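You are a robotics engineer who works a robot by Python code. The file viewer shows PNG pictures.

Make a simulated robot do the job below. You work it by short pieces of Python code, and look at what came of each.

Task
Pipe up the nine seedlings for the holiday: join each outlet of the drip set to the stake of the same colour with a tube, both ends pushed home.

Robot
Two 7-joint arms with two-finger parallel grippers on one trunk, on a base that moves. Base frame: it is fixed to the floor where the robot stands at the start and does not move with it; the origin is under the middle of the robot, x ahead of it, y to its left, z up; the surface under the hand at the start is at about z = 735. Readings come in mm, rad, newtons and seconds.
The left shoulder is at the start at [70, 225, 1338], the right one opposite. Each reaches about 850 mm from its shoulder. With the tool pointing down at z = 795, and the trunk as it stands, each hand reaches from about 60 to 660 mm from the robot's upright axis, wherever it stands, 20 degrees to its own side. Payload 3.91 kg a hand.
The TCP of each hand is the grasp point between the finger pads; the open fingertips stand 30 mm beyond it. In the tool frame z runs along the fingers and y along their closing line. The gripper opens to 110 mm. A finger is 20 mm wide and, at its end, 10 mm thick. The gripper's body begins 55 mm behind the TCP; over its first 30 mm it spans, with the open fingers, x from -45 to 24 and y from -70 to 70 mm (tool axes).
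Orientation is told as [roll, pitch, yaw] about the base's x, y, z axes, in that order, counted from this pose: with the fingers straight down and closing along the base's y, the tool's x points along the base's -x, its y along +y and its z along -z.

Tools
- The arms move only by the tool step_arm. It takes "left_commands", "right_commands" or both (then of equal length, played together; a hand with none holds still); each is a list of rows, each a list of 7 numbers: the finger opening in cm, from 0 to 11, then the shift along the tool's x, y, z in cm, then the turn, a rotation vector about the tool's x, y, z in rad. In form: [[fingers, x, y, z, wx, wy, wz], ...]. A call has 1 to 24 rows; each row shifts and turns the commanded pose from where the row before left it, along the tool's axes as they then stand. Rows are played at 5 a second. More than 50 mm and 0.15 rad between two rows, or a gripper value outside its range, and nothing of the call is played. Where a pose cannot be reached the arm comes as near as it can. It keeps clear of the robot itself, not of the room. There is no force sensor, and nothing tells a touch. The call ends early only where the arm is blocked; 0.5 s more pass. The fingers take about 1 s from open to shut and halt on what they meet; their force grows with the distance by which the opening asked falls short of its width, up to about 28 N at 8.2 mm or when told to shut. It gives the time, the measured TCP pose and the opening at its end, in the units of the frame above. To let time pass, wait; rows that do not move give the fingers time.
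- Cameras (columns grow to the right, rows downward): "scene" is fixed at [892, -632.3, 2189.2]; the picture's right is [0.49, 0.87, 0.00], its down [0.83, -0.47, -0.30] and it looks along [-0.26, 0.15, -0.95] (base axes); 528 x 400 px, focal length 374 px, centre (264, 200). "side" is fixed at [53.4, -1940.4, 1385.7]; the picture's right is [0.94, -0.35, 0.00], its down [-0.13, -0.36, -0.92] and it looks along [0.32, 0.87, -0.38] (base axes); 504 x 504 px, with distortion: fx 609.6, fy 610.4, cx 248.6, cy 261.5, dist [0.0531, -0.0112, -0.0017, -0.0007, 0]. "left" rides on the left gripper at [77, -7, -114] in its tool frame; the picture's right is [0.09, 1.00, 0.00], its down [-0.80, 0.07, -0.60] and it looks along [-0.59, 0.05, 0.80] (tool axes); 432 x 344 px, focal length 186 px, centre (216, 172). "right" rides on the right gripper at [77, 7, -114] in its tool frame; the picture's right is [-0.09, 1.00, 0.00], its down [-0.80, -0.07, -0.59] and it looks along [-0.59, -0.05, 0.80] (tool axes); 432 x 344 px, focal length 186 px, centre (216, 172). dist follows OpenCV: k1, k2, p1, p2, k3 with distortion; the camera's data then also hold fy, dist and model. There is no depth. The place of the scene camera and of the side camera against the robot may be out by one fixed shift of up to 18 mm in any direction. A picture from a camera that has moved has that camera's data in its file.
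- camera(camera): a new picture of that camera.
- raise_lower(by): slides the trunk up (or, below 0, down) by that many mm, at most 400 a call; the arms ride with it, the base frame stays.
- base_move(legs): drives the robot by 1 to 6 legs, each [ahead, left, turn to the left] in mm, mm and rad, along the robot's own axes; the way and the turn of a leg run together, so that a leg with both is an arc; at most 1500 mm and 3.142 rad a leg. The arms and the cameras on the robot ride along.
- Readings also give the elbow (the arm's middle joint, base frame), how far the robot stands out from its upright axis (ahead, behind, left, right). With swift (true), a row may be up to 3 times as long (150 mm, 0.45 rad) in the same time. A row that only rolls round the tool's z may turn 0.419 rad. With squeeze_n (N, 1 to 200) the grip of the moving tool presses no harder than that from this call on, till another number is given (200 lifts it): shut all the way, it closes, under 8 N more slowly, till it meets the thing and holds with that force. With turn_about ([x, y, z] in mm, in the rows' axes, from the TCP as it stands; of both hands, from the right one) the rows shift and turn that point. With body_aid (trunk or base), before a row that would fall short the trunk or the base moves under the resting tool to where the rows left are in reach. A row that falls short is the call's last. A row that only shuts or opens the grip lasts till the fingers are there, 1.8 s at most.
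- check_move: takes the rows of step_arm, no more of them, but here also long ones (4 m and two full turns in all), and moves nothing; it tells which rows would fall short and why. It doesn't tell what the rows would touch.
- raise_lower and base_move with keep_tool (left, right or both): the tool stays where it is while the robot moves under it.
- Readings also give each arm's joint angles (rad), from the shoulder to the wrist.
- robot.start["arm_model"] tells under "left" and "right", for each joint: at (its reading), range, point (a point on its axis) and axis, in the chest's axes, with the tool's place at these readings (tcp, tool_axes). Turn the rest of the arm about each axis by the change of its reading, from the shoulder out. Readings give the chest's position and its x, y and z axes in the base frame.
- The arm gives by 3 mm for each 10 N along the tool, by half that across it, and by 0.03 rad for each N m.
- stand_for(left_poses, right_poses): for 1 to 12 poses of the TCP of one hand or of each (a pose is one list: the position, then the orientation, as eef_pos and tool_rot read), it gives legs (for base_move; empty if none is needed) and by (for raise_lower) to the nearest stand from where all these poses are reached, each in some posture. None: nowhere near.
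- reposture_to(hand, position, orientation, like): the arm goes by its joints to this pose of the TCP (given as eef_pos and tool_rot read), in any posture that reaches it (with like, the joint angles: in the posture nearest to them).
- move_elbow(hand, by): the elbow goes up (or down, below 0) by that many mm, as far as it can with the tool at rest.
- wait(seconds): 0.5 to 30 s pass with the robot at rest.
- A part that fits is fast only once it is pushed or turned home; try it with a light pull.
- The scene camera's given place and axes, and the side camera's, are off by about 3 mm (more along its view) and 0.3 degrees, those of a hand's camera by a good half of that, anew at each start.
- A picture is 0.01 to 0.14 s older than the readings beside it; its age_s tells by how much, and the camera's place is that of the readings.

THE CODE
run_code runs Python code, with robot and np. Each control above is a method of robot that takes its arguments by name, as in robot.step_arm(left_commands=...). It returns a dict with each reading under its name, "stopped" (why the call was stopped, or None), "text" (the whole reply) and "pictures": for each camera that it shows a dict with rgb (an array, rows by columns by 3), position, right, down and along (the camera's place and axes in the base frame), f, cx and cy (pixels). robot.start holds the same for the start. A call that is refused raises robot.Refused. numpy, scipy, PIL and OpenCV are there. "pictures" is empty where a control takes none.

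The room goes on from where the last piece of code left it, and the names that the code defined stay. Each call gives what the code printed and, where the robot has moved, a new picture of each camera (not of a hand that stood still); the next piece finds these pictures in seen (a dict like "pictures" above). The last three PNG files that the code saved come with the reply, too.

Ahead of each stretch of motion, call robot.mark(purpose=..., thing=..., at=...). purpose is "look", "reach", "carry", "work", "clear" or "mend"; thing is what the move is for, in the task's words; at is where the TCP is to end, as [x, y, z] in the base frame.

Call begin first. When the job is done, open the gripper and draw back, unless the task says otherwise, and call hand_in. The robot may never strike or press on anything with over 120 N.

Request:
begin()

```text
The code runs in /workdir/runs/start0.
clock: 0.0
left_eef_pos: [497.6, 184.9, 903.2]
left_tool_rot: [0.0, 0.002, -0.001]
left_gripper_width: 110.1
left_joint angles: [0.201, -0.113, 0.12, 1.557, -0.67, -1.785, 0.564]
left_elbow: [149.9, 193.0, 1047.2]
right_eef_pos: [401.5, -188.0, 1032.8]
right_tool_rot: [-0.001, 0.001, 0.0]
right_gripper_width: 110.2
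right_joint angles: [1.546, 0.881, -1.682, 2.056, -1.461, -0.077, 2.742]
right_elbow: [274.5, -446.7, 1329.3]
trunk travel left (down, up): [-833.0, 107.0]
robot x, y, heading: [0.6, -3.4, -0.002]
stands out: [548.0, 265.0, 285.0, 511.0]
chest position: [5.1, -0.6, 1337.3]
chest axes: [[1.0, 0.0, -0.0037], [0.0, 1.0, 0.0007], [0.0037, -0.0007, 1.0]]
at 0 s; pictures: scene, right, left, side
```

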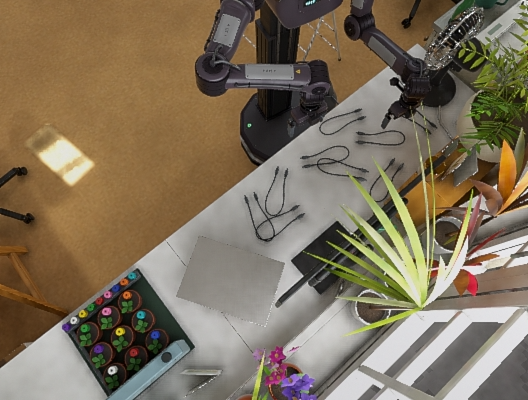

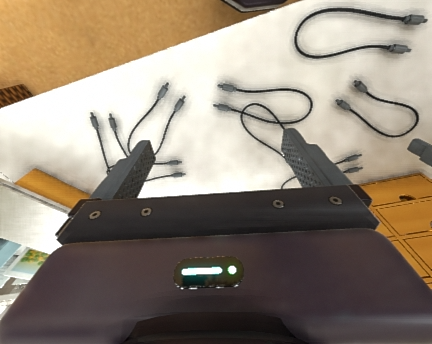

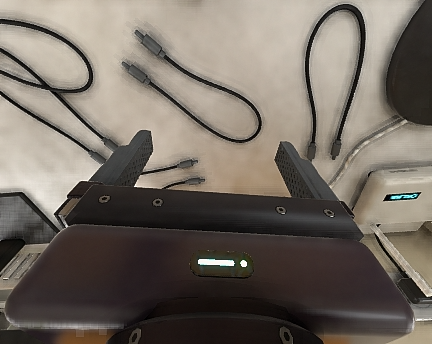

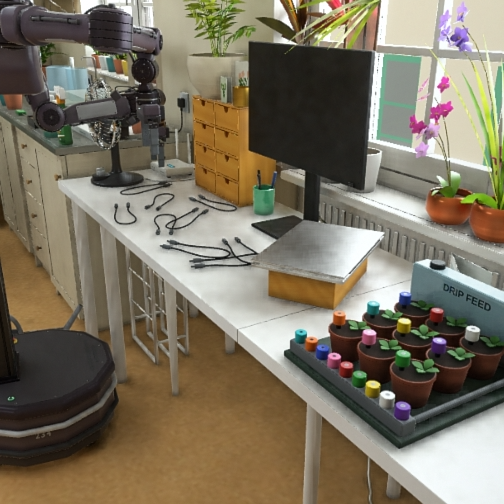

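```python
import numpy as np, cv2, json
from PIL import Image
S=robot.start
print(S.keys())
print(S['text'])
for k,v in S['pictures'].items():
    print(k,{a:(b if a!='rgb' else b.shape) for a,b in v.items()})
print(S['arm_model'])
def up(img,box,s,name):
    x0,y0,x1,y1=box
    im=Image.fromarray(img[y0:y1,x0:x1]).resize(((x1-x0)*s,(y1-y0)*s),Image.BICUBIC)
    im.save(name)
P=S['pictures']
up(P['scene']['rgb'],(40,250,220,400),6,'a.png')
up(P['side']['rgb'],(270,240,504,470),5,'b.png')
up(P['scene']['rgb'],(220,70,460,270),5,'c.png')
```

```text
dict_keys(['stopped', 'text', 'clock', 'left_eef_pos', 'left_tool_rot', 'left_gripper_width', 'left_joint angles', 'left_elbow', 'right_eef_pos', 'right_tool_rot', 'right_gripper_width', 'right_joint angles', 'right_elbow', 'trunk travel left (down, up)', 'robot x, y, heading', 'stands out', 'chest position', 'chest axes', 'pictures', 'arm_model'])
clock: 0.0
left_eef_pos: [497.6, 184.9, 903.2]
left_tool_rot: [0.0, 0.002, -0.001]
left_gripper_width: 110.1
left_joint angles: [0.201, -0.113, 0.12, 1.557, -0.67, -1.785, 0.564]
left_elbow: [149.9, 193.0, 1047.2]
right_eef_pos: [401.5, -188.0, 1032.8]
right_tool_rot: [-0.001, 0.001, 0.0]
right_gripper_width: 110.2
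right_joint angles: [1.546, 0.881, -1.682, 2.056, -1.461, -0.077, 2.742]
right_elbow: [274.5, -446.7, 1329.3]
trunk travel left (down, up): [-833.0, 107.0]
robot x, y, heading: [0.6, -3.4, -0.002]
stands out: [548.0, 265.0, 285.0, 511.0]
chest position: [5.1, -0.6, 1337.3]
chest axes: [[1.0, 0.0, -0.0037], [0.0, 1.0, 0.0007], [0.0037, -0.0007, 1.0]]
scene {'position': array([ 892. , -632.3, 2189.2]), 'right': array([0.4926, 0.8702, 0.    ]), 'down': array([ 0.8299, -0.4698, -0.3011]), 'along': array([-0.262 ,  0.1483, -0.9536]), 'f': 374.4, 'cx': 264.0, 'cy': 200.0, 'age_s': 0.095, 'rgb': (400, 528, 3)}
right {'position': array([ 324.9, -180.5, 1147.5]), 'right': array([ 0.0876,  0.9962, -0.0012]), 'down': array([ 0.8015, -0.0699,  0.5939]), 'along': array([ 0.5916, -0.053 , -0.8045]), 'f': 185.5, 'cx': 216.0, 'cy': 172.0, 'age_s': 0.109, 'rgb': (344, 432, 3)}
left {'position': array([ 420.3,  177.8, 1018.3]), 'right': array([-0.0891,  0.996 ,  0.0013]), 'down': array([0.8017, 0.071 , 0.5935]), 'along': array([ 0.591 ,  0.054 , -0.8048]), 'f': 185.5, 'cx': 216.0, 'cy': 172.0, 'age_s': 0.091, 'rgb': (344, 432, 3)}
side {'position': array([   53.4, -1940.4,  1385.7]), 'right': array([ 0.9381, -0.3465,  0.    ]), 'down': array([-0.1323, -0.3582, -0.9242]), 'along': array([ 0.3202,  0.867 , -0.3818]), 'f': 609.6, 'cx': 248.6, 'cy': 261.5, 'fy': 610.4, 'dist': array([ 0.0531, -0.0112, -0.0017, -0.0007,  0.    ]), 'model': 'radial', 'age_s': 0.09, 'rgb': (504, 504, 3)}
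{'left': {'at': [0.20001, -0.11257, 0.11956, 1.55666, -0.67073, -1.78634, 0.56339], 'range': [[-1.15192, 2.96706], [-0.40143, 2.56563], [-2.56563, 2.56563], [0.03491, 2.51327], [-1.46608, 1.46608], [-2.00713, 2.00713], [-3.00197, 3.00197]], 'point': [[65.0, 155.9, 0.3], [65.0, 225.9, 0.3], [83.1, 215.7, -87.3], [144.8, 194.4, -287.9], [427.2, 225.4, -257.8], [489.0, 186.3, -241.4], [489.4, 186.3, -296.4]], 'axis': [[0.0, -1.0, 0.0007], [0.9793, 0.0001, 0.2023], [-0.201, 0.113, 0.973], [0.0943, -0.9865, 0.134], [-0.1872, 0.1147, 0.9756], [-0.5339, -0.8455, -0.0031], [-0.0066, 0.0005, 1.0]], 'slides': [False, False, False, False, False, False, False], 'tcp': [490.3, 186.2, -431.4], 'tool_axes': [[-1.0, -0.0002, -0.0066], [-0.0002, 1.0, -0.0005], [0.0066, -0.0005, -1.0]]}, 'right': {'at': [1.54584, 0.88191, -1.68267, 2.05547, -1.46136, -0.07732, 2.74191], 'range': [[-1.15192, 2.96706], [-0.40143, 2.56563], [-2.56563, 2.56563], [0.03491, 2.51327], [-1.46608, 1.46608], [-2.00713, 2.00713], [-3.00197, 3.00197]], 'point': [[65.0, -154.1, 0.5], [65.0, -224.1, 0.6], [122.2, -293.6, -0.6], [270.9, -443.1, -5.9], [397.7, -189.0, -37.9], [392.8, -186.9, -112.7], [393.2, -186.9, -167.7]], 'axis': [[0.0, -1.0, 0.0007], [-0.0212, -0.0007, -0.9998], [0.6355, -0.772, -0.0129], [0.1072, 0.0716, 0.9917], [0.9186, -0.3887, -0.0712], [0.3898, 0.9209, 0.0015], [0.0061, -0.001, -1.0]], 'slides': [False, False, False, False, False, False, False], 'tcp': [394.0, -187.0, -302.7], 'tool_axes': [[-1.0, 0.0006, -0.0061], [0.0006, 1.0, -0.001], [0.0061, -0.001, -1.0]]}}
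at 0 s; pictures: a.png, b.png, c.png
```

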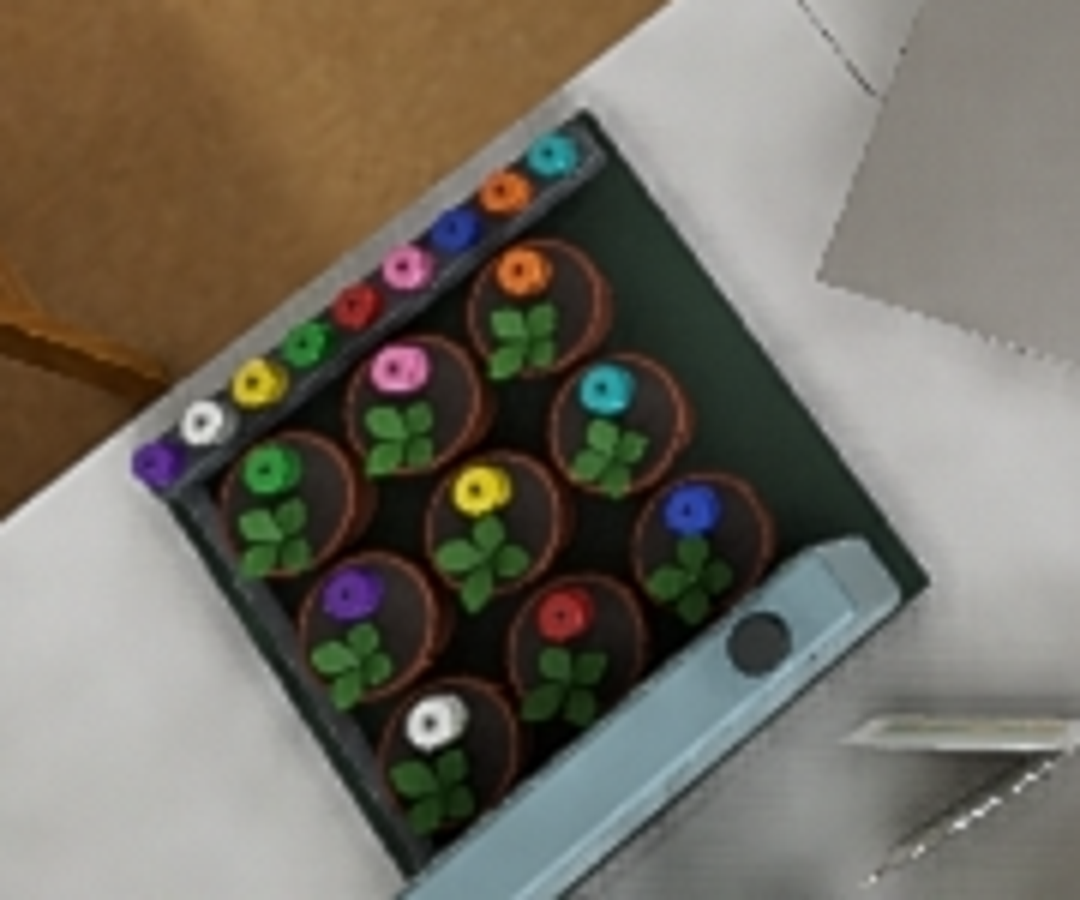

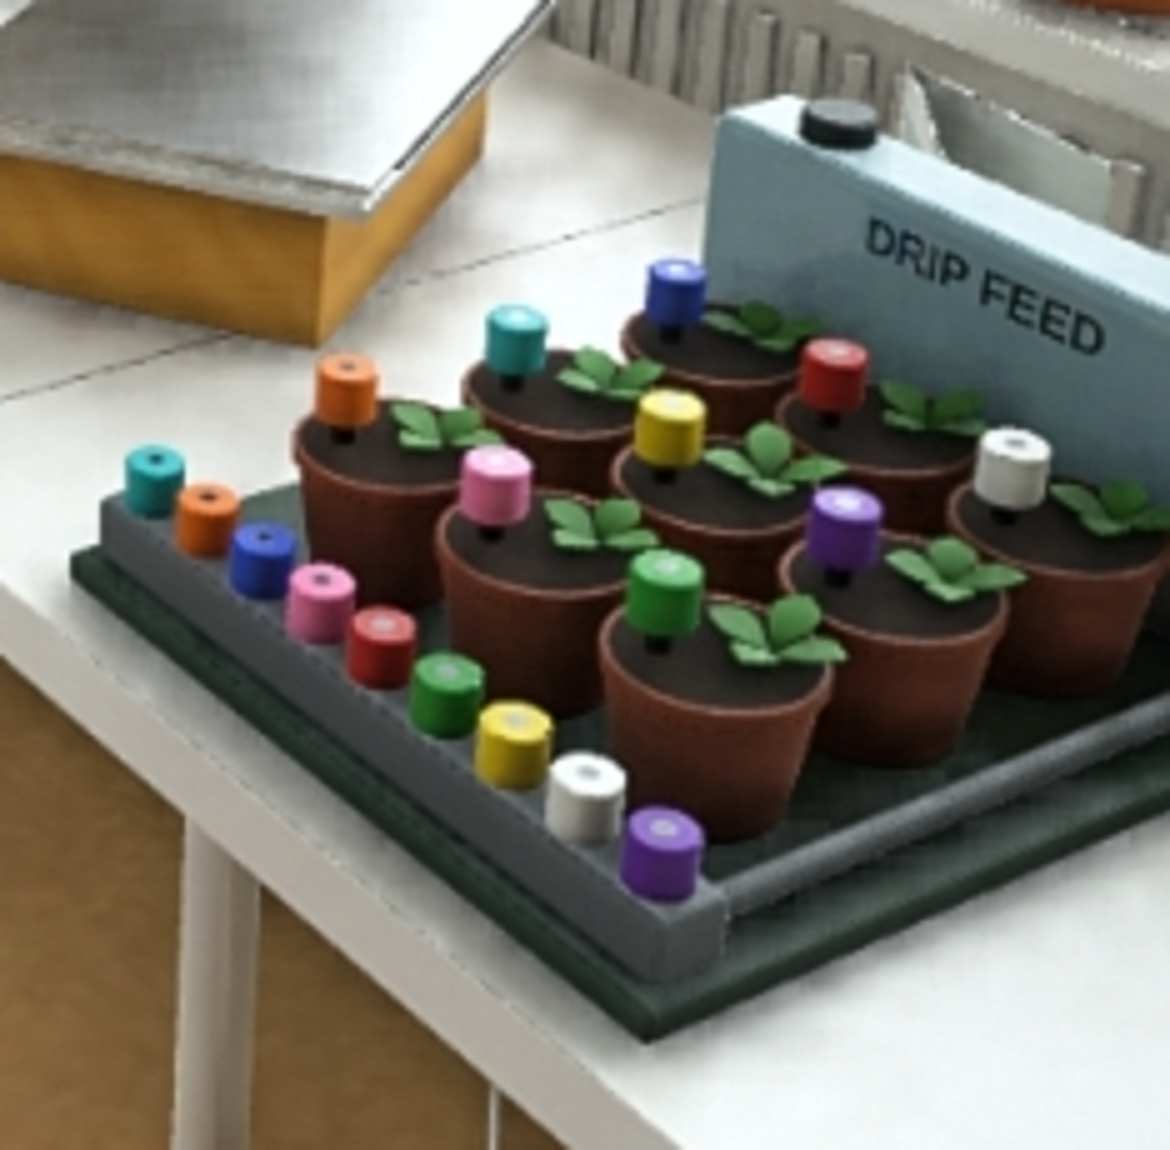

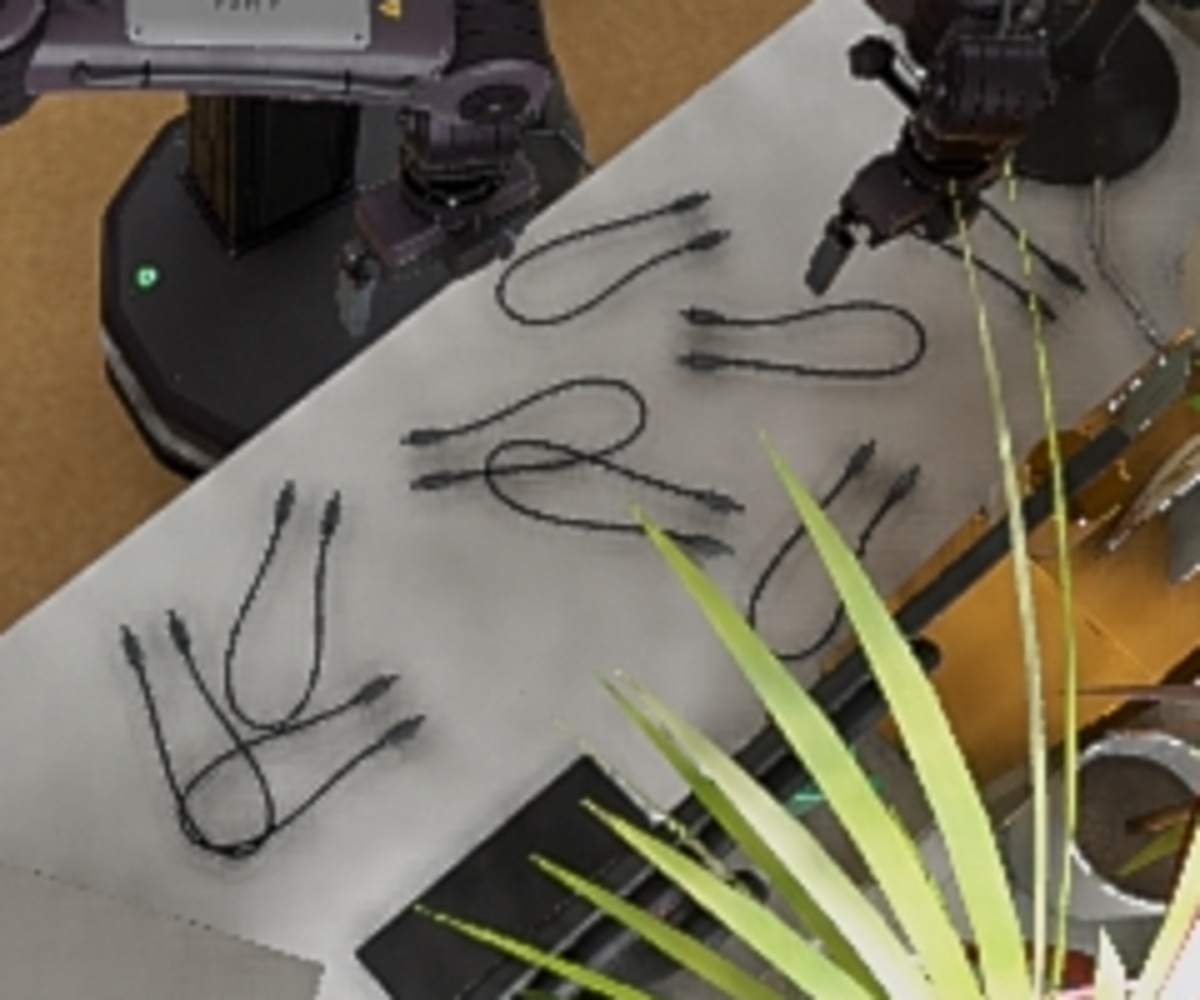

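```python
up(P['left']['rgb'],(0,0,432,230),3,'a.png')
up(P['right']['rgb'],(0,0,432,230),3,'b.png')
up(P['side']['rgb'],(40,120,300,300),5,'c.png')
def ray(c,u,v):
    if 'dist' in c and c.get('dist') is not None:
        K=np.array([[c['f'],0,c['cx']],[0,c.get('fy',c['f']),c['cy']],[0,0,1]])
        x,y=cv2.undistortPoints(np.array([[[u,v]]],float),K,np.array(c['dist'],float))[0,0]
    else:
        x=(u-c['cx'])/c['f']; y=(v-c['cy'])/c['f']
    d=np.array(c['right'])*x+np.array(c['down'])*y+np.array(c['along'])
    return np.array(c['position'],float),d/np.linalg.norm(d)
def onz(c,u,v,z):
    o,d=ray(c,u,v); return o+d*(z-o[2])/d[2]
def proj(c,p):
    q=np.array(p,float)-c['position']
    x=q@c['right']/(q@c['along']); y=q@c['down']/(q@c['along'])
    if 'dist' in c and c.get('dist') is not None:
        k1,k2,p1,p2,k3=c['dist']; r2=x*x+y*y; s=1+k1*r2+k2*r2*r2+k3*r2**3
        x,y=x*s+2*p1*x*y+p2*(r2+2*x*x), y*s+p1*(r2+2*y*y)+2*p2*x*y
        return np.array([x*c['f']+c['cx'],y*c['fy']+c['cy']])
    return np.array([x*c['f']+c['cx'],y*c['f']+c['cy']])
def tri(rs):
    A=np.zeros((3,3));b=np.zeros(3)
    for o,d in rs:
        M=np.eye(3)-np.outer(d,d);A+=M;b+=M@o
    p=np.linalg.solve(A,b)
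    return p,[np.linalg.norm(np.cross(p-o,d)) for o,d in rs]
np.set_printoptions(precision=1,suppress=True,linewidth=160)
sc=dict(o_teal=(549,153),o_orange=(500,190),o_blue=(452,229),o_pink=(402,266),o_red=(353,304),o_green=(304,343),o_yellow=(254,383),o_white=(203,422),o_purple=(153,463),
 s_orange=(520,270),s_pink=(397,368),s_green=(268,469),s_teal=(603,388),s_yellow=(479,490),s_purple=(350,594),s_blue=(690,510),s_red=(561,615),s_white=(431,722))
sd=dict(o_teal=(157,454),o_orange=(208,492),o_blue=(264,533),o_pink=(322,576),o_red=(383,622),o_green=(448,668),o_yellow=(516,719),o_white=(588,771),o_purple=(664,827),
 s_orange=(347,365),s_pink=(497,460),s_green=(667,567),s_teal=(518,315),s_yellow=(672,402),s_purple=(846,501),s_blue=(677,269),s_red=(835,350),s_white=(1015,441))
G0={}
for k in sc:
    a=ray(P['scene'],40+sc[k][0]/6,250+sc[k][1]/6); b=ray(P['side'],270+sd[k][0]/5,240+sd[k][1]/5)
    p,e=tri([a,b]); G0[k]=p; print(k,p,np.array(e))
print('edge',[onz(P['scene'],u,v,735) for u,v in [(0,367),(40,337),(151.5,250),(220,196.5),(383,70)]])
```

```text
o_teal [ 521.4 -980.3  798.1] [1.9 1.9]
o_orange [  527.1 -1014.9   798.4] [2.1 2.1]
o_blue [  534.  -1049.4   797.8] [2.2 2.2]
o_pink [  539.8 -1084.2   797.8] [1.8 1.8]
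o_red [  546.  -1118.5   797.1] [1.6 1.6]
o_green [  552.7 -1152.5   797. ] [1.4 1.4]
o_yellow [  559.3 -1187.    796.2] [1.5 1.5]
o_white [  565.5 -1221.3   796.3] [1.2 1.2]
o_purple [  572.4 -1255.4   795.5] [1.4 1.4]
s_orange [  586.5 -1011.1   840.9] [1.9 1.9]
s_pink [  602.6 -1095.    839.9] [1.3 1.3]
s_green [  618.1 -1180.    839.8] [0.9 0.9]
s_teal [ 671.2 -995.8  841.1] [1.5 1.5]
s_yellow [  687.4 -1079.5   840.6] [1.4 1.4]
s_purple [  702.9 -1163.9   840.4] [1.2 1.2]
s_blue [ 755.9 -979.9  840.5] [1.5 1.5]
s_red [  770.9 -1065.2   841.2] [1.6 1.6]
s_white [  786.6 -1149.5   841.5] [1. 1.]
edge [array([  572.3, -1534.4,   735. ]), array([  546.1, -1376.3,   735. ]), array([ 454.2, -889.7,  735. ]), array([ 390.9, -555.2,  735. ]), array([217.9, 374.8, 735. ])]
at 0 s; pictures: a.png, b.png, c.png
```

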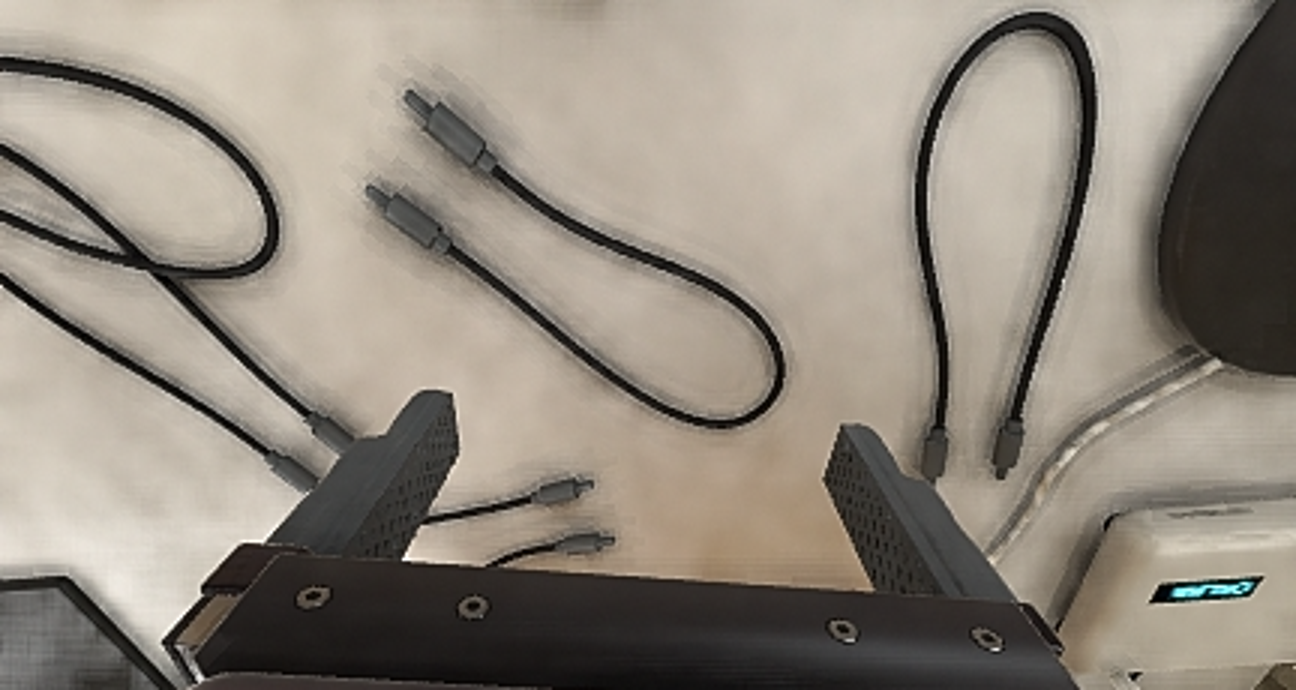

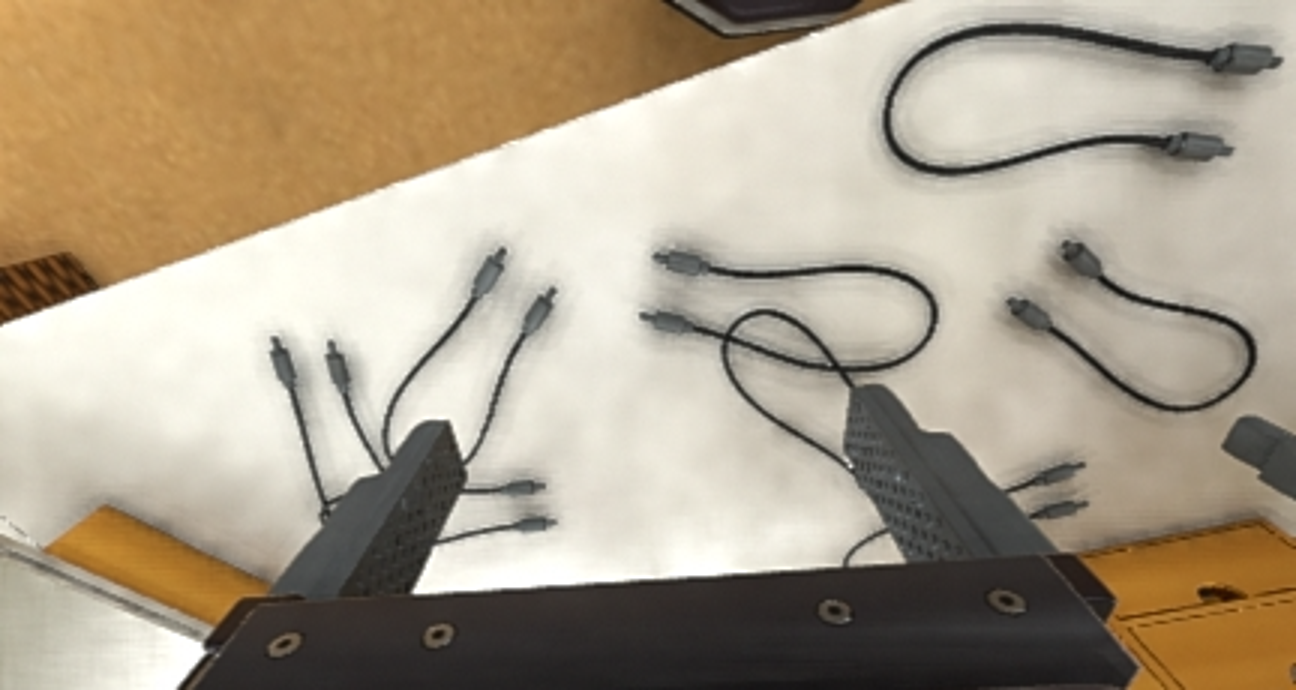

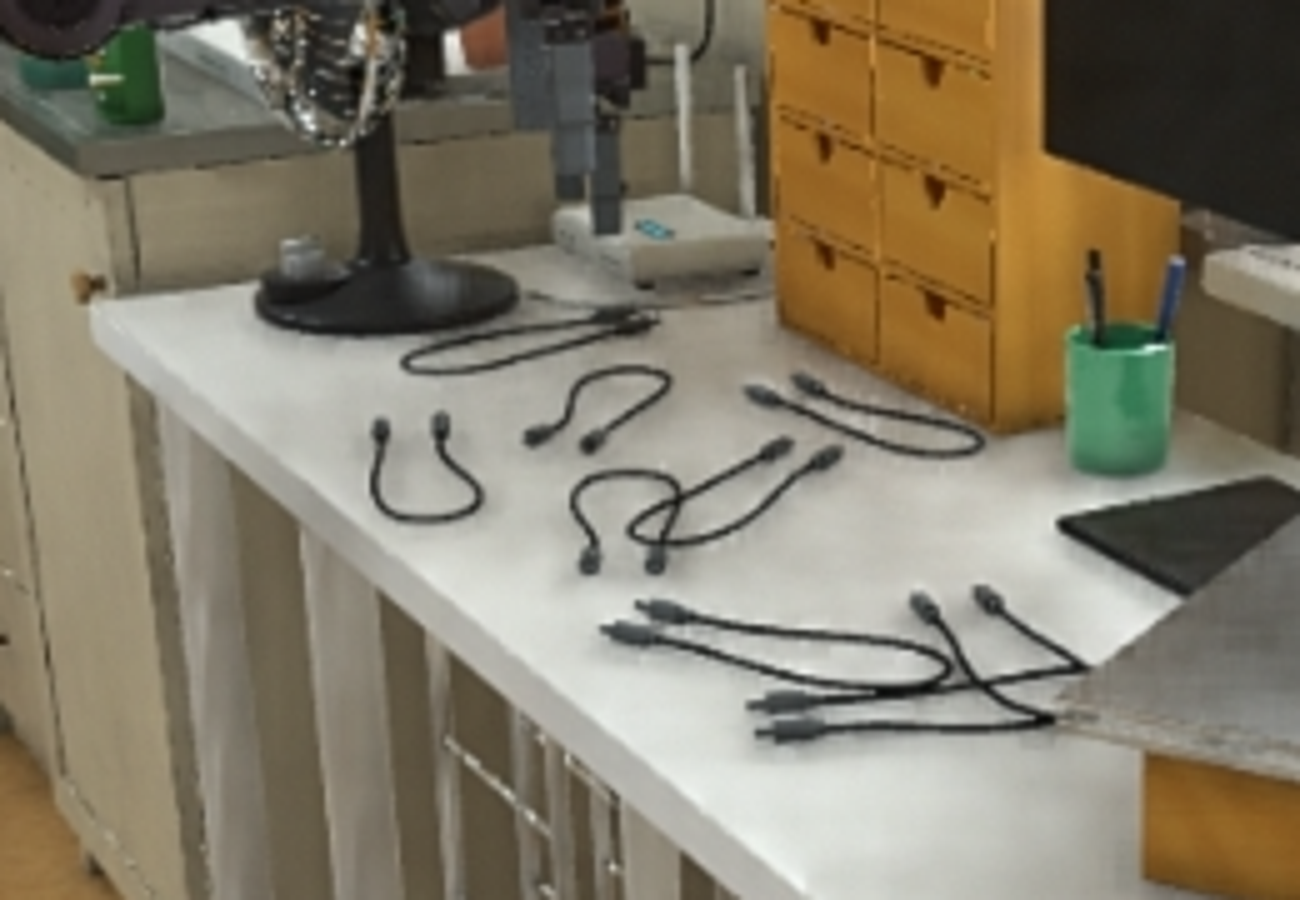

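```python
phi=np.arctan2(572.3-217.9,374.8+1534.4); print(phi)
U=np.array([np.cos(phi),np.sin(phi),0]); W=np.array([-np.sin(phi),np.cos(phi),0]); Z=np.array([0,0,1.])
def T2B(u,w,z): return U*u+W*w+Z*z
def B2T(p): p=np.asarray(p,float); return np.array([p@U,p@W,p[2]])
def projN(c,Pts):
    q=Pts-np.asarray(c['position'])
    d=q@np.asarray(c['along']); x=(q@np.asarray(c['right']))/d; y=(q@np.asarray(c['down']))/d
    if c.get('dist') is not None:
        k1,k2,p1,p2,k3=c['dist']; r2=x*x+y*y; s=1+k1*r2+k2*r2*r2+k3*r2**3
        x,y=x*s+2*p1*x*y+p2*(r2+2*x*x), y*s+p1*(r2+2*y*y)+2*p2*x*y
    uu=x*c['f']+c['cx']; vv=y*c.get('fy',c['f'])+c['cy']
    uu=np.where(d>1,uu,-1e4)
    return np.stack([uu,vv],-1)
def topview(c,ur,wr,z,s=1.0,grid=50,name=None):
    # picture up = +u, picture right = -w
    us=np.arange(ur[1],ur[0],-1/s); ws=np.arange(wr[1],wr[0],-1/s)
    UU,WW=np.meshgrid(us,ws,indexing='ij')
    pts=UU[...,None]*U+WW[...,None]*W+Z*z
    uv=projN(c,pts).astype(np.float32)-0.5
    im=cv2.remap(c['rgb'],uv[...,0],uv[...,1],cv2.INTER_CUBIC)
    if grid:
        for u in np.arange(np.ceil(ur[0]/grid)*grid,ur[1],grid):
            for w in np.arange(np.ceil(wr[0]/grid)*grid,wr[1],grid):
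                cv2.circle(im,(int(round((wr[1]-w)*s)),int(round((ur[1]-u)*s))),1,(255,0,0),-1)
            cv2.putText(im,str(int(u)),(2,int((ur[1]-u)*s)+4),0,0.4,(255,255,0),1)
        for w in np.arange(np.ceil(wr[0]/grid)*grid,wr[1],grid):
            cv2.putText(im,str(int(w)),(int((wr[1]-w)*s)-14,12),0,0.4,(255,255,0),1)
    if name: Image.fromarray(im).save(name)
    return im
topview(P['scene'],(250,850),(-700,350),738,1.5,50,'a.png')
topview(P['scene'],(-900,800),(-2200,700),0,0.5,200,'b.png')
topview(P['right'],(250,850),(-700,350),738,1.5,50,'c.png')
for k in G0: print(k,B2T(G0[k]))
```

```text
0.18353842093031816
o_teal [  333.7 -1059.    798.1]
o_orange [  333.  -1094.1   798.4]
o_blue [  333.5 -1129.2   797.8]
o_pink [  332.8 -1164.5   797.8]
o_red [  332.6 -1199.3   797.1]
o_green [  333.1 -1234.    797. ]
o_yellow [  333.3 -1269.1   796.2]
o_white [  333.1 -1304.    796.3]
o_purple [  333.7 -1338.7   795.5]
s_orange [  392.2 -1101.2   840.9]
s_pink [  392.6 -1186.6   839.9]
s_green [  392.4 -1273.    839.8]
s_teal [  478.2 -1101.6   841.1]
s_yellow [  478.8 -1186.8   840.6]
s_purple [  478.7 -1272.7   840.4]
s_blue [  564.4 -1101.4   840.5]
s_red [  563.6 -1188.    841.2]
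s_white [  563.6 -1273.8   841.5]
at 0 s; pictures: a.png, b.png, c.png
```

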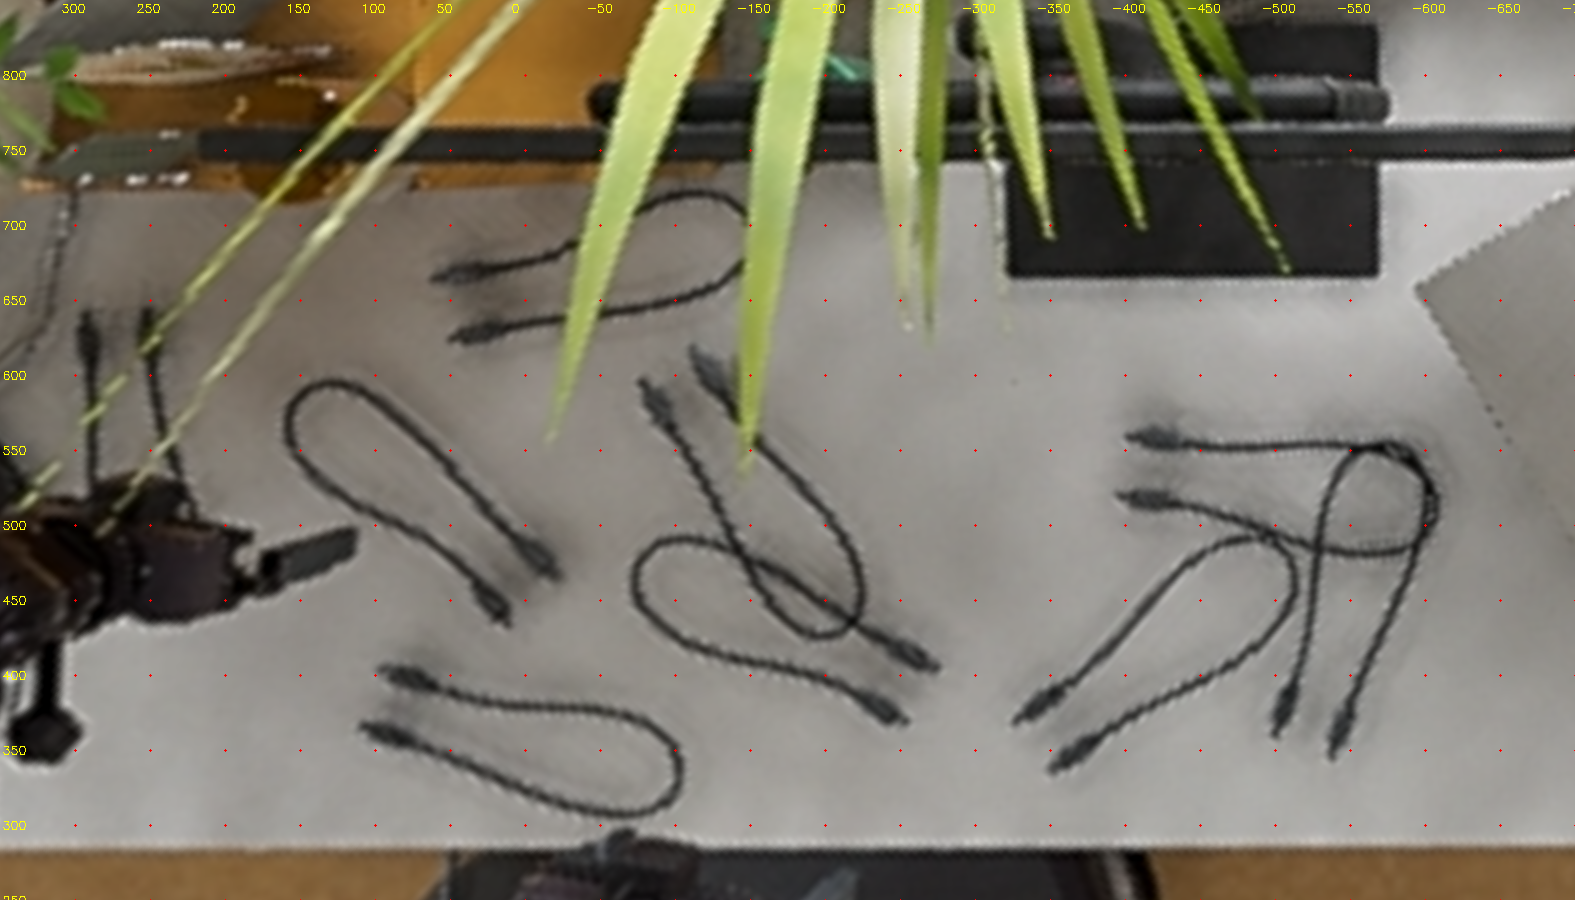

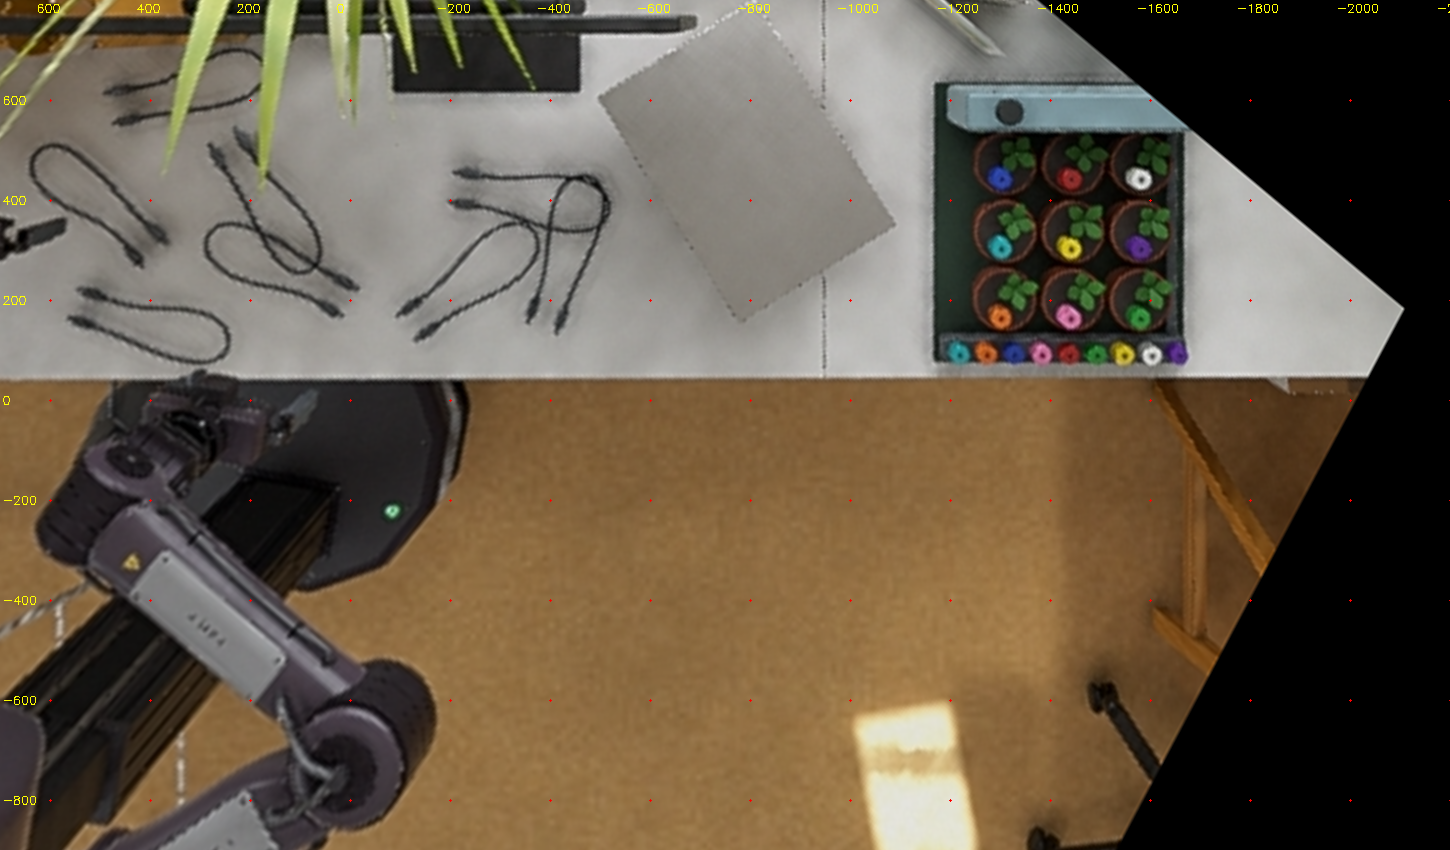

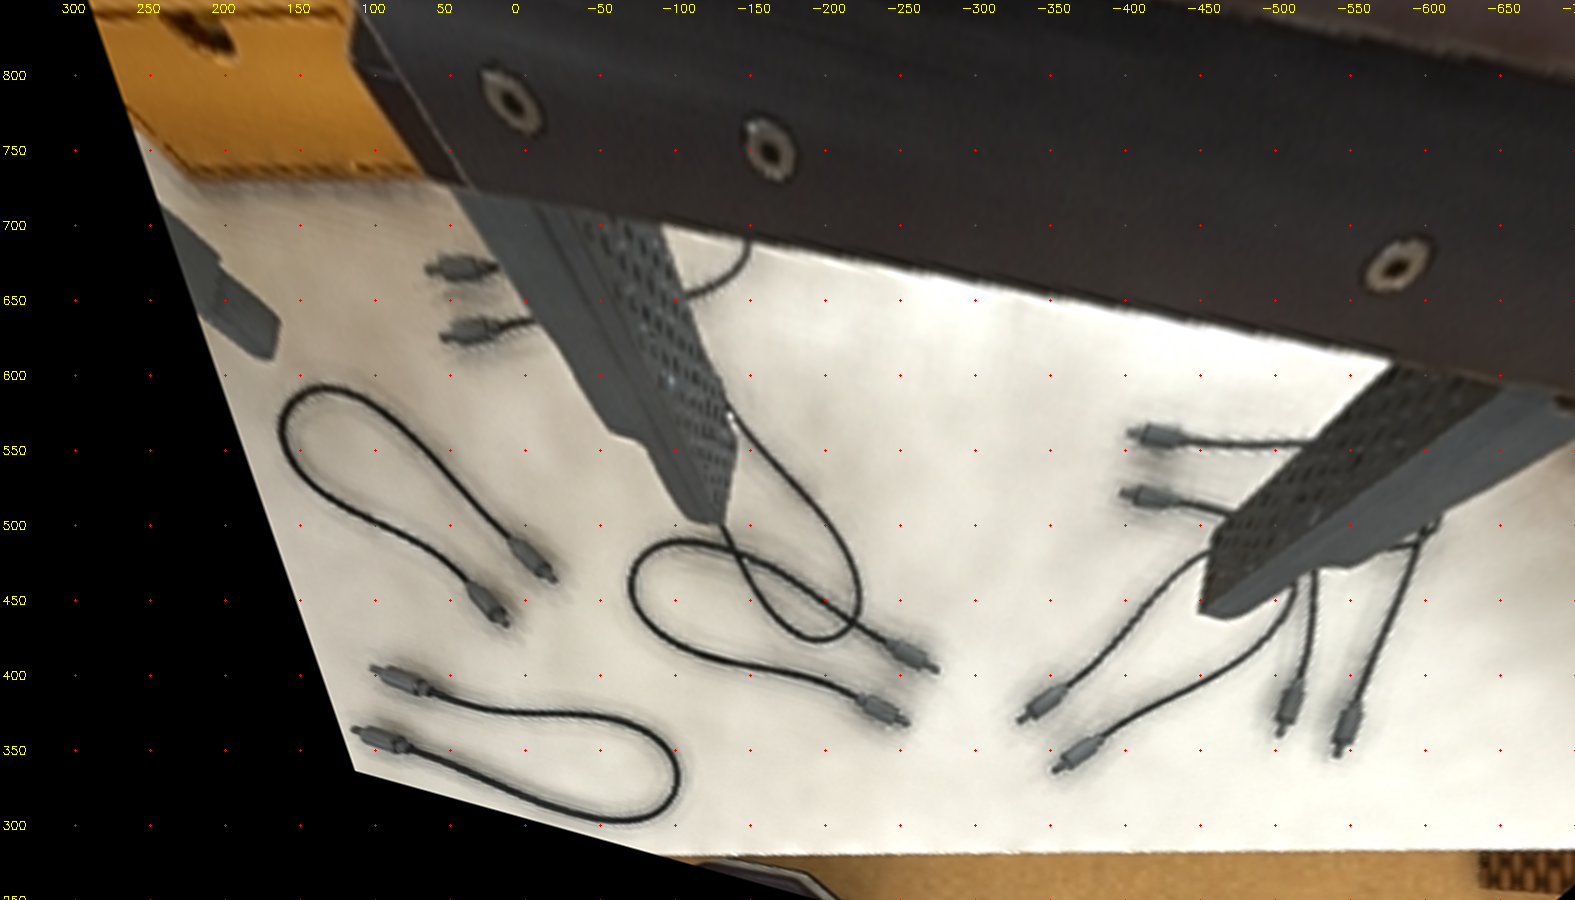

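```python
topview(P['left'],(415,515),(-35,65),741,9,10,'a.png')
topview(P['right'],(330,430),(30,130),741,9,10,'b.png')
up(P['side']['rgb'],(0,150,504,504),3,'c.png')
def t2(a,b):
    p,e=tri([ray(P['scene'],*a),ray(P['side'],*b)]); return B2T(p),np.array(e)
print('laptop front corner',t2((176.5,296),(344,281)))
print('laptop left front',t2((199,236),(250,262)))
print('laptop back right',t2((266,325),(384,232)))
print('laptop back left',t2((284,263),(303,221)))
print('tank cap',t2((166.7,357.3),(438,263)))
print('monitor top right',t2((277,304),(373,52)))
```

```text
laptop front corner (array([ 506.7, -972. ,  832.7]), array([0.2, 0.2]))
laptop left front (array([ 383.8, -780.1,  834.9]), array([3.5, 3.5]))
laptop back right (array([ 783.3, -793.9,  841.5]), array([0.5, 0.5]))
laptop back left (array([ 660.6, -605.8,  838.5]), array([3.2, 3.2]))
tank cap (array([  651.4, -1099.8,   890.3]), array([1.3, 1.3]))
monitor top right (array([ 753.6, -738.1, 1285.8]), array([4.5, 4.5]))
at 0 s; pictures: a.png, b.png, c.png
```

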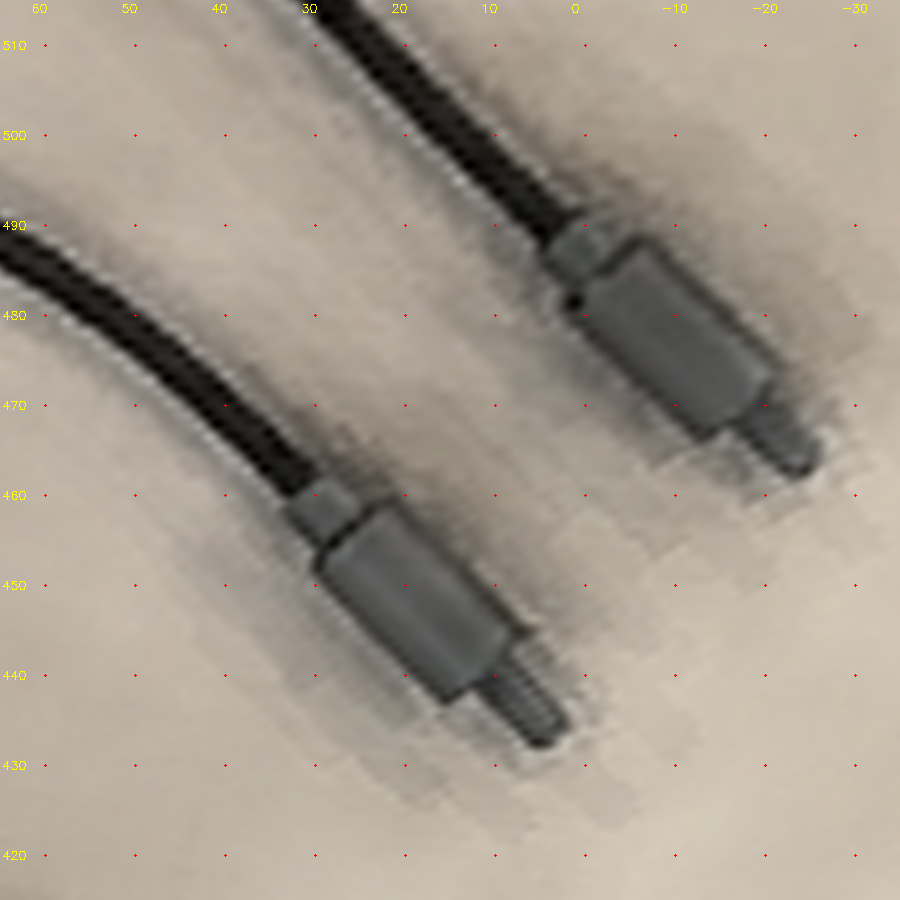

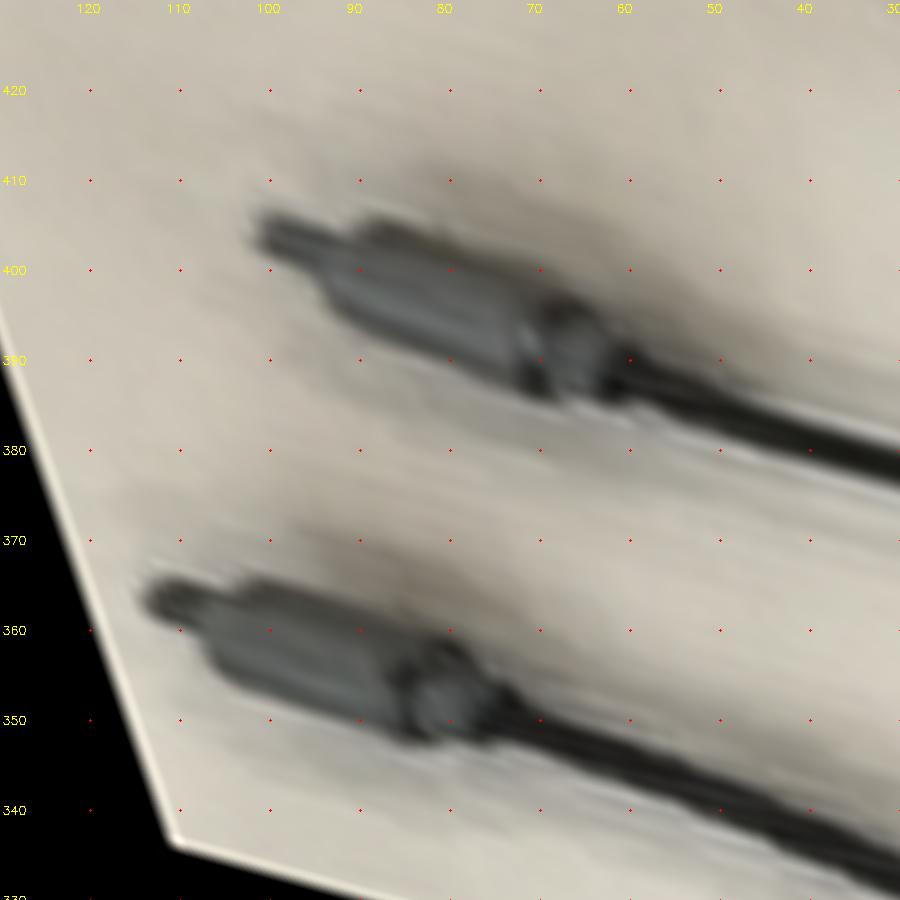

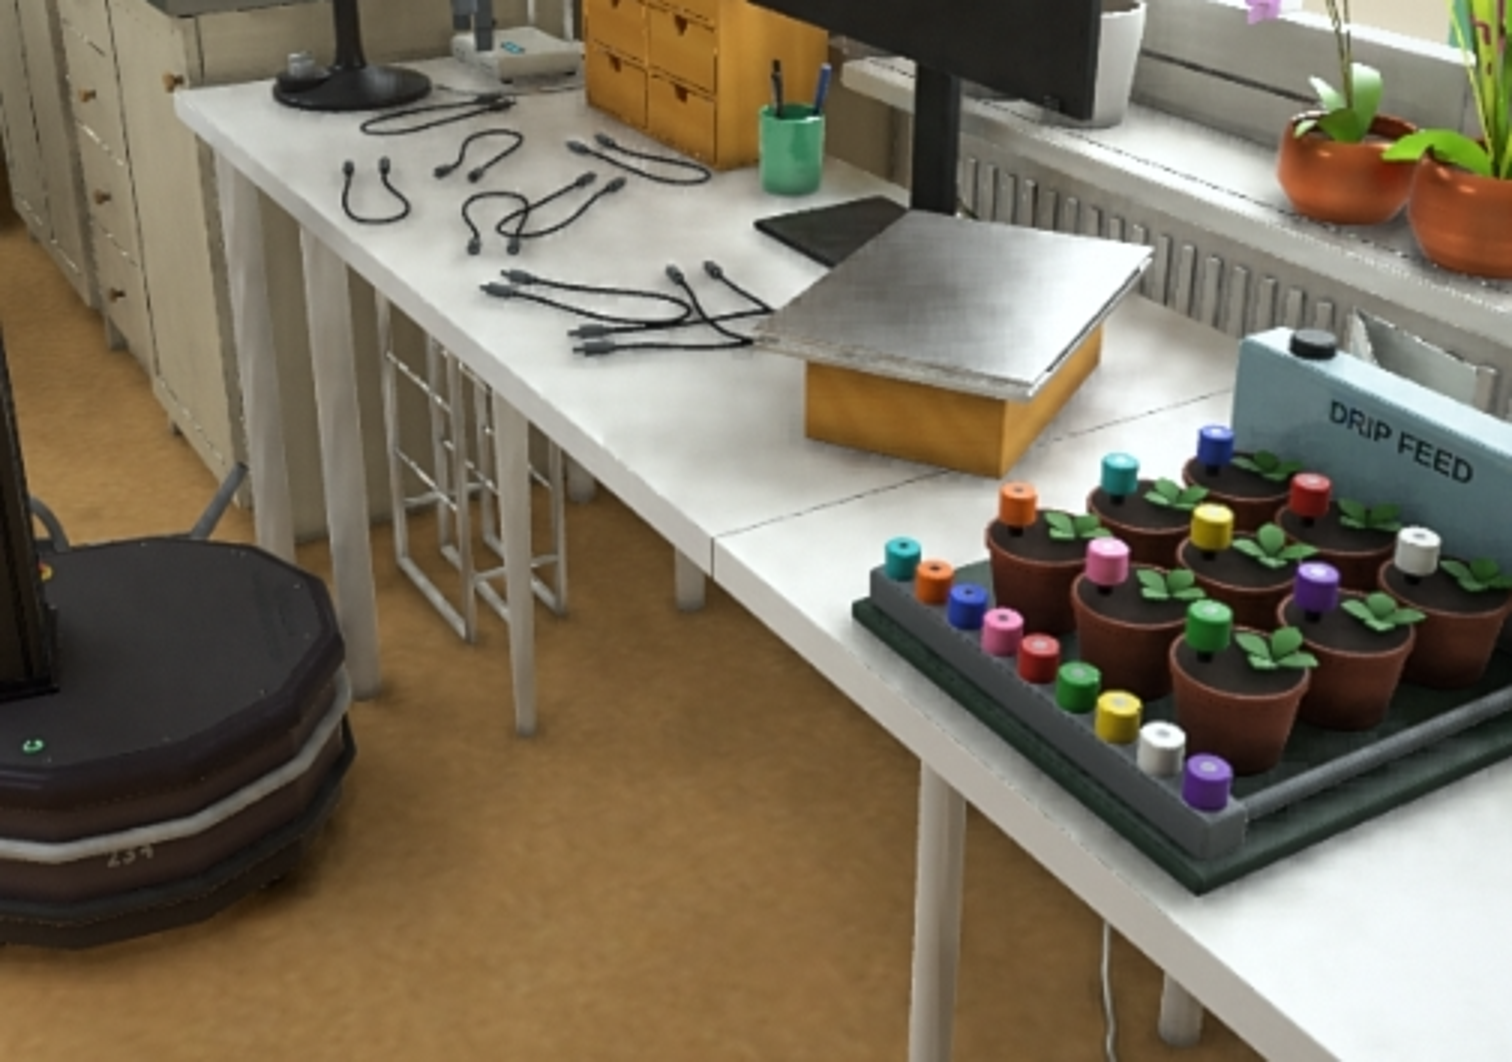

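```python
lib=r'''
import numpy as np, cv2
from scipy.spatial.transform import Rotation as Rot
R0=np.diag([-1.,1.,-1.])
def rpy2R(r): return Rot.from_euler('xyz',r).as_matrix()@R0
def R2rpy(R): return Rot.from_matrix(R@R0.T).as_euler('xyz')
def rv2R(v): return cv2.Rodrigues(np.asarray(v,float))[0]
def R2rv(R): return Rot.from_matrix(R).as_rotvec()
def Rz(a): c,s=np.cos(a),np.sin(a); return np.array([[c,-s,0],[s,c,0],[0,0,1.]])
class Arm:
    def __init__(s,m):
        s.q0=np.array(m['at']); s.rng=np.array(m['range']); s.pt=np.array(m['point']); s.ax=np.array(m['axis']); s.ax/=np.linalg.norm(s.ax,axis=1)[:,None]
        s.tcp=np.array(m['tcp']); u,_,vt=np.linalg.svd(np.array(m['tool_axes']).T); s.R=u@vt
    def fk(s,q):
        R=np.eye(3); t=np.zeros(3); ps=[];axs=[]
        for i in range(7):
            ps.append(R@s.pt[i]+t); axs.append(R@s.ax[i])
            Ri=rv2R(s.ax[i]*(q[i]-s.q0[i])); t=t+R@(s.pt[i]-Ri@s.pt[i]); R=R@Ri
        return R@s.tcp+t,R@s.R,np.array(ps),np.array(axs)
    def margin(s,q): return np.minimum(q-s.rng[:,0],s.rng[:,1]-q)
    def ik(s,p,R,q,it=60,null=0.15,qref=None):
        q=np.array(q,float); mid=s.rng.mean(1); half=(s.rng[:,1]-s.rng[:,0])/2
        for k in range(it):
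            pp,RR,ps,axs=s.fk(q)
            e=np.r_[(p-pp)/300,cv2.Rodrigues(R@RR.T)[0].ravel()]
            J=np.vstack([np.cross(axs,pp-ps).T/300,axs.T])
            n=np.linalg.norm(e)
            if n>0.4: e=e*0.4/n
            Ji=J.T@np.linalg.inv(J@J.T+1e-4*np.eye(6)+0.02*min(n,1)*np.eye(6))
            x=(q-mid)/half
            g=-(x**5)/half*1.5-0.03*x if qref is None else (qref-q)
            dq=Ji@e+(np.eye(7)-Ji@J)@g*(null if k<it-6 else 0)
            q=np.clip(q+dq,s.rng[:,0]+0.01,s.rng[:,1]-0.01)
            if n<1e-4 and np.abs(dq).max()<1e-3: break
        pp,RR,ps,axs=s.fk(q)
        return q,np.linalg.norm(p-pp)+300*np.linalg.norm(cv2.Rodrigues(R@RR.T)[0])
'''
exec(lib)
ARM={h:Arm(S['arm_model'][h]) for h in ('left','right')}
for h in ARM:
    p,R,ps,axs=ARM[h].fk(np.zeros(7)); np.set_printoptions(precision=2); print(h,p,R,ps,axs,sep='\n')
print('legs',[B2T(onz(P['side'],u/3,150+v/3,0)) for u,v in [(526,733),(367,697),(470,640),(690,608),(1180,1040)]])
up(P['left']['rgb'],(80,110,180,210),9,'a.png')
up(P['right']['rgb'],(260,110,360,210),9,'b.png')
up(P['side']['rgb'],(60,50,210,200),7,'c.png')
import os; print(os.cpu_count())
```

```text
left
[  68.18  225.27 -849.67]
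[[-1. -0.  0.]
 [-0.  1. -0.]
 [-0. -0. -1.]]
[[  65.    155.9     0.3 ]
 [  65.01  225.9     0.3 ]
 [  65.35  225.81  -89.73]
 [  86.11  225.73 -299.66]
 [  67.22  225.46 -584.72]
 [  67.44  225.39 -659.67]
 [  67.66  225.4  -714.67]]
[[ 0. -1.  0.]
 [ 1. -0.  0.]
 [-0.  0.  1.]
 [ 0. -1.  0.]
 [ 1.  0.  0.]
 [ 0. -1.  0.]
 [-0.  0.  1.]]
right
[  68.21 -224.68 -849.52]
[[-1. -0.  0.]
 [-0.  1. -0.]
 [-0. -0. -1.]]
[[  65.   -154.1     0.5 ]
 [  65.05 -224.1     0.55]
 [  65.35 -224.18  -89.47]
 [  86.11 -224.3  -299.37]
 [  67.24 -224.55 -584.53]
 [  67.52 -224.51 -659.51]
 [  67.7  -224.63 -714.52]]
[[ 0. -1.  0.]
 [-1. -0. -0.]
 [ 0. -0. -1.]
 [-0. -1.  0.]
 [-1.  0. -0.]
 [-0. -1.  0.]
 [ 0. -0. -1.]]
legs [array([477.87, -52.21,   0.  ]), array([330.27, 132.98,   0.  ]), array([503.52, 194.12,   0.  ]), array([811.96, 110.28,   0.  ]), array([ 830.62, -884.56,    0.  ])]
2
at 0 s; pictures: a.png, b.png, c.png
```

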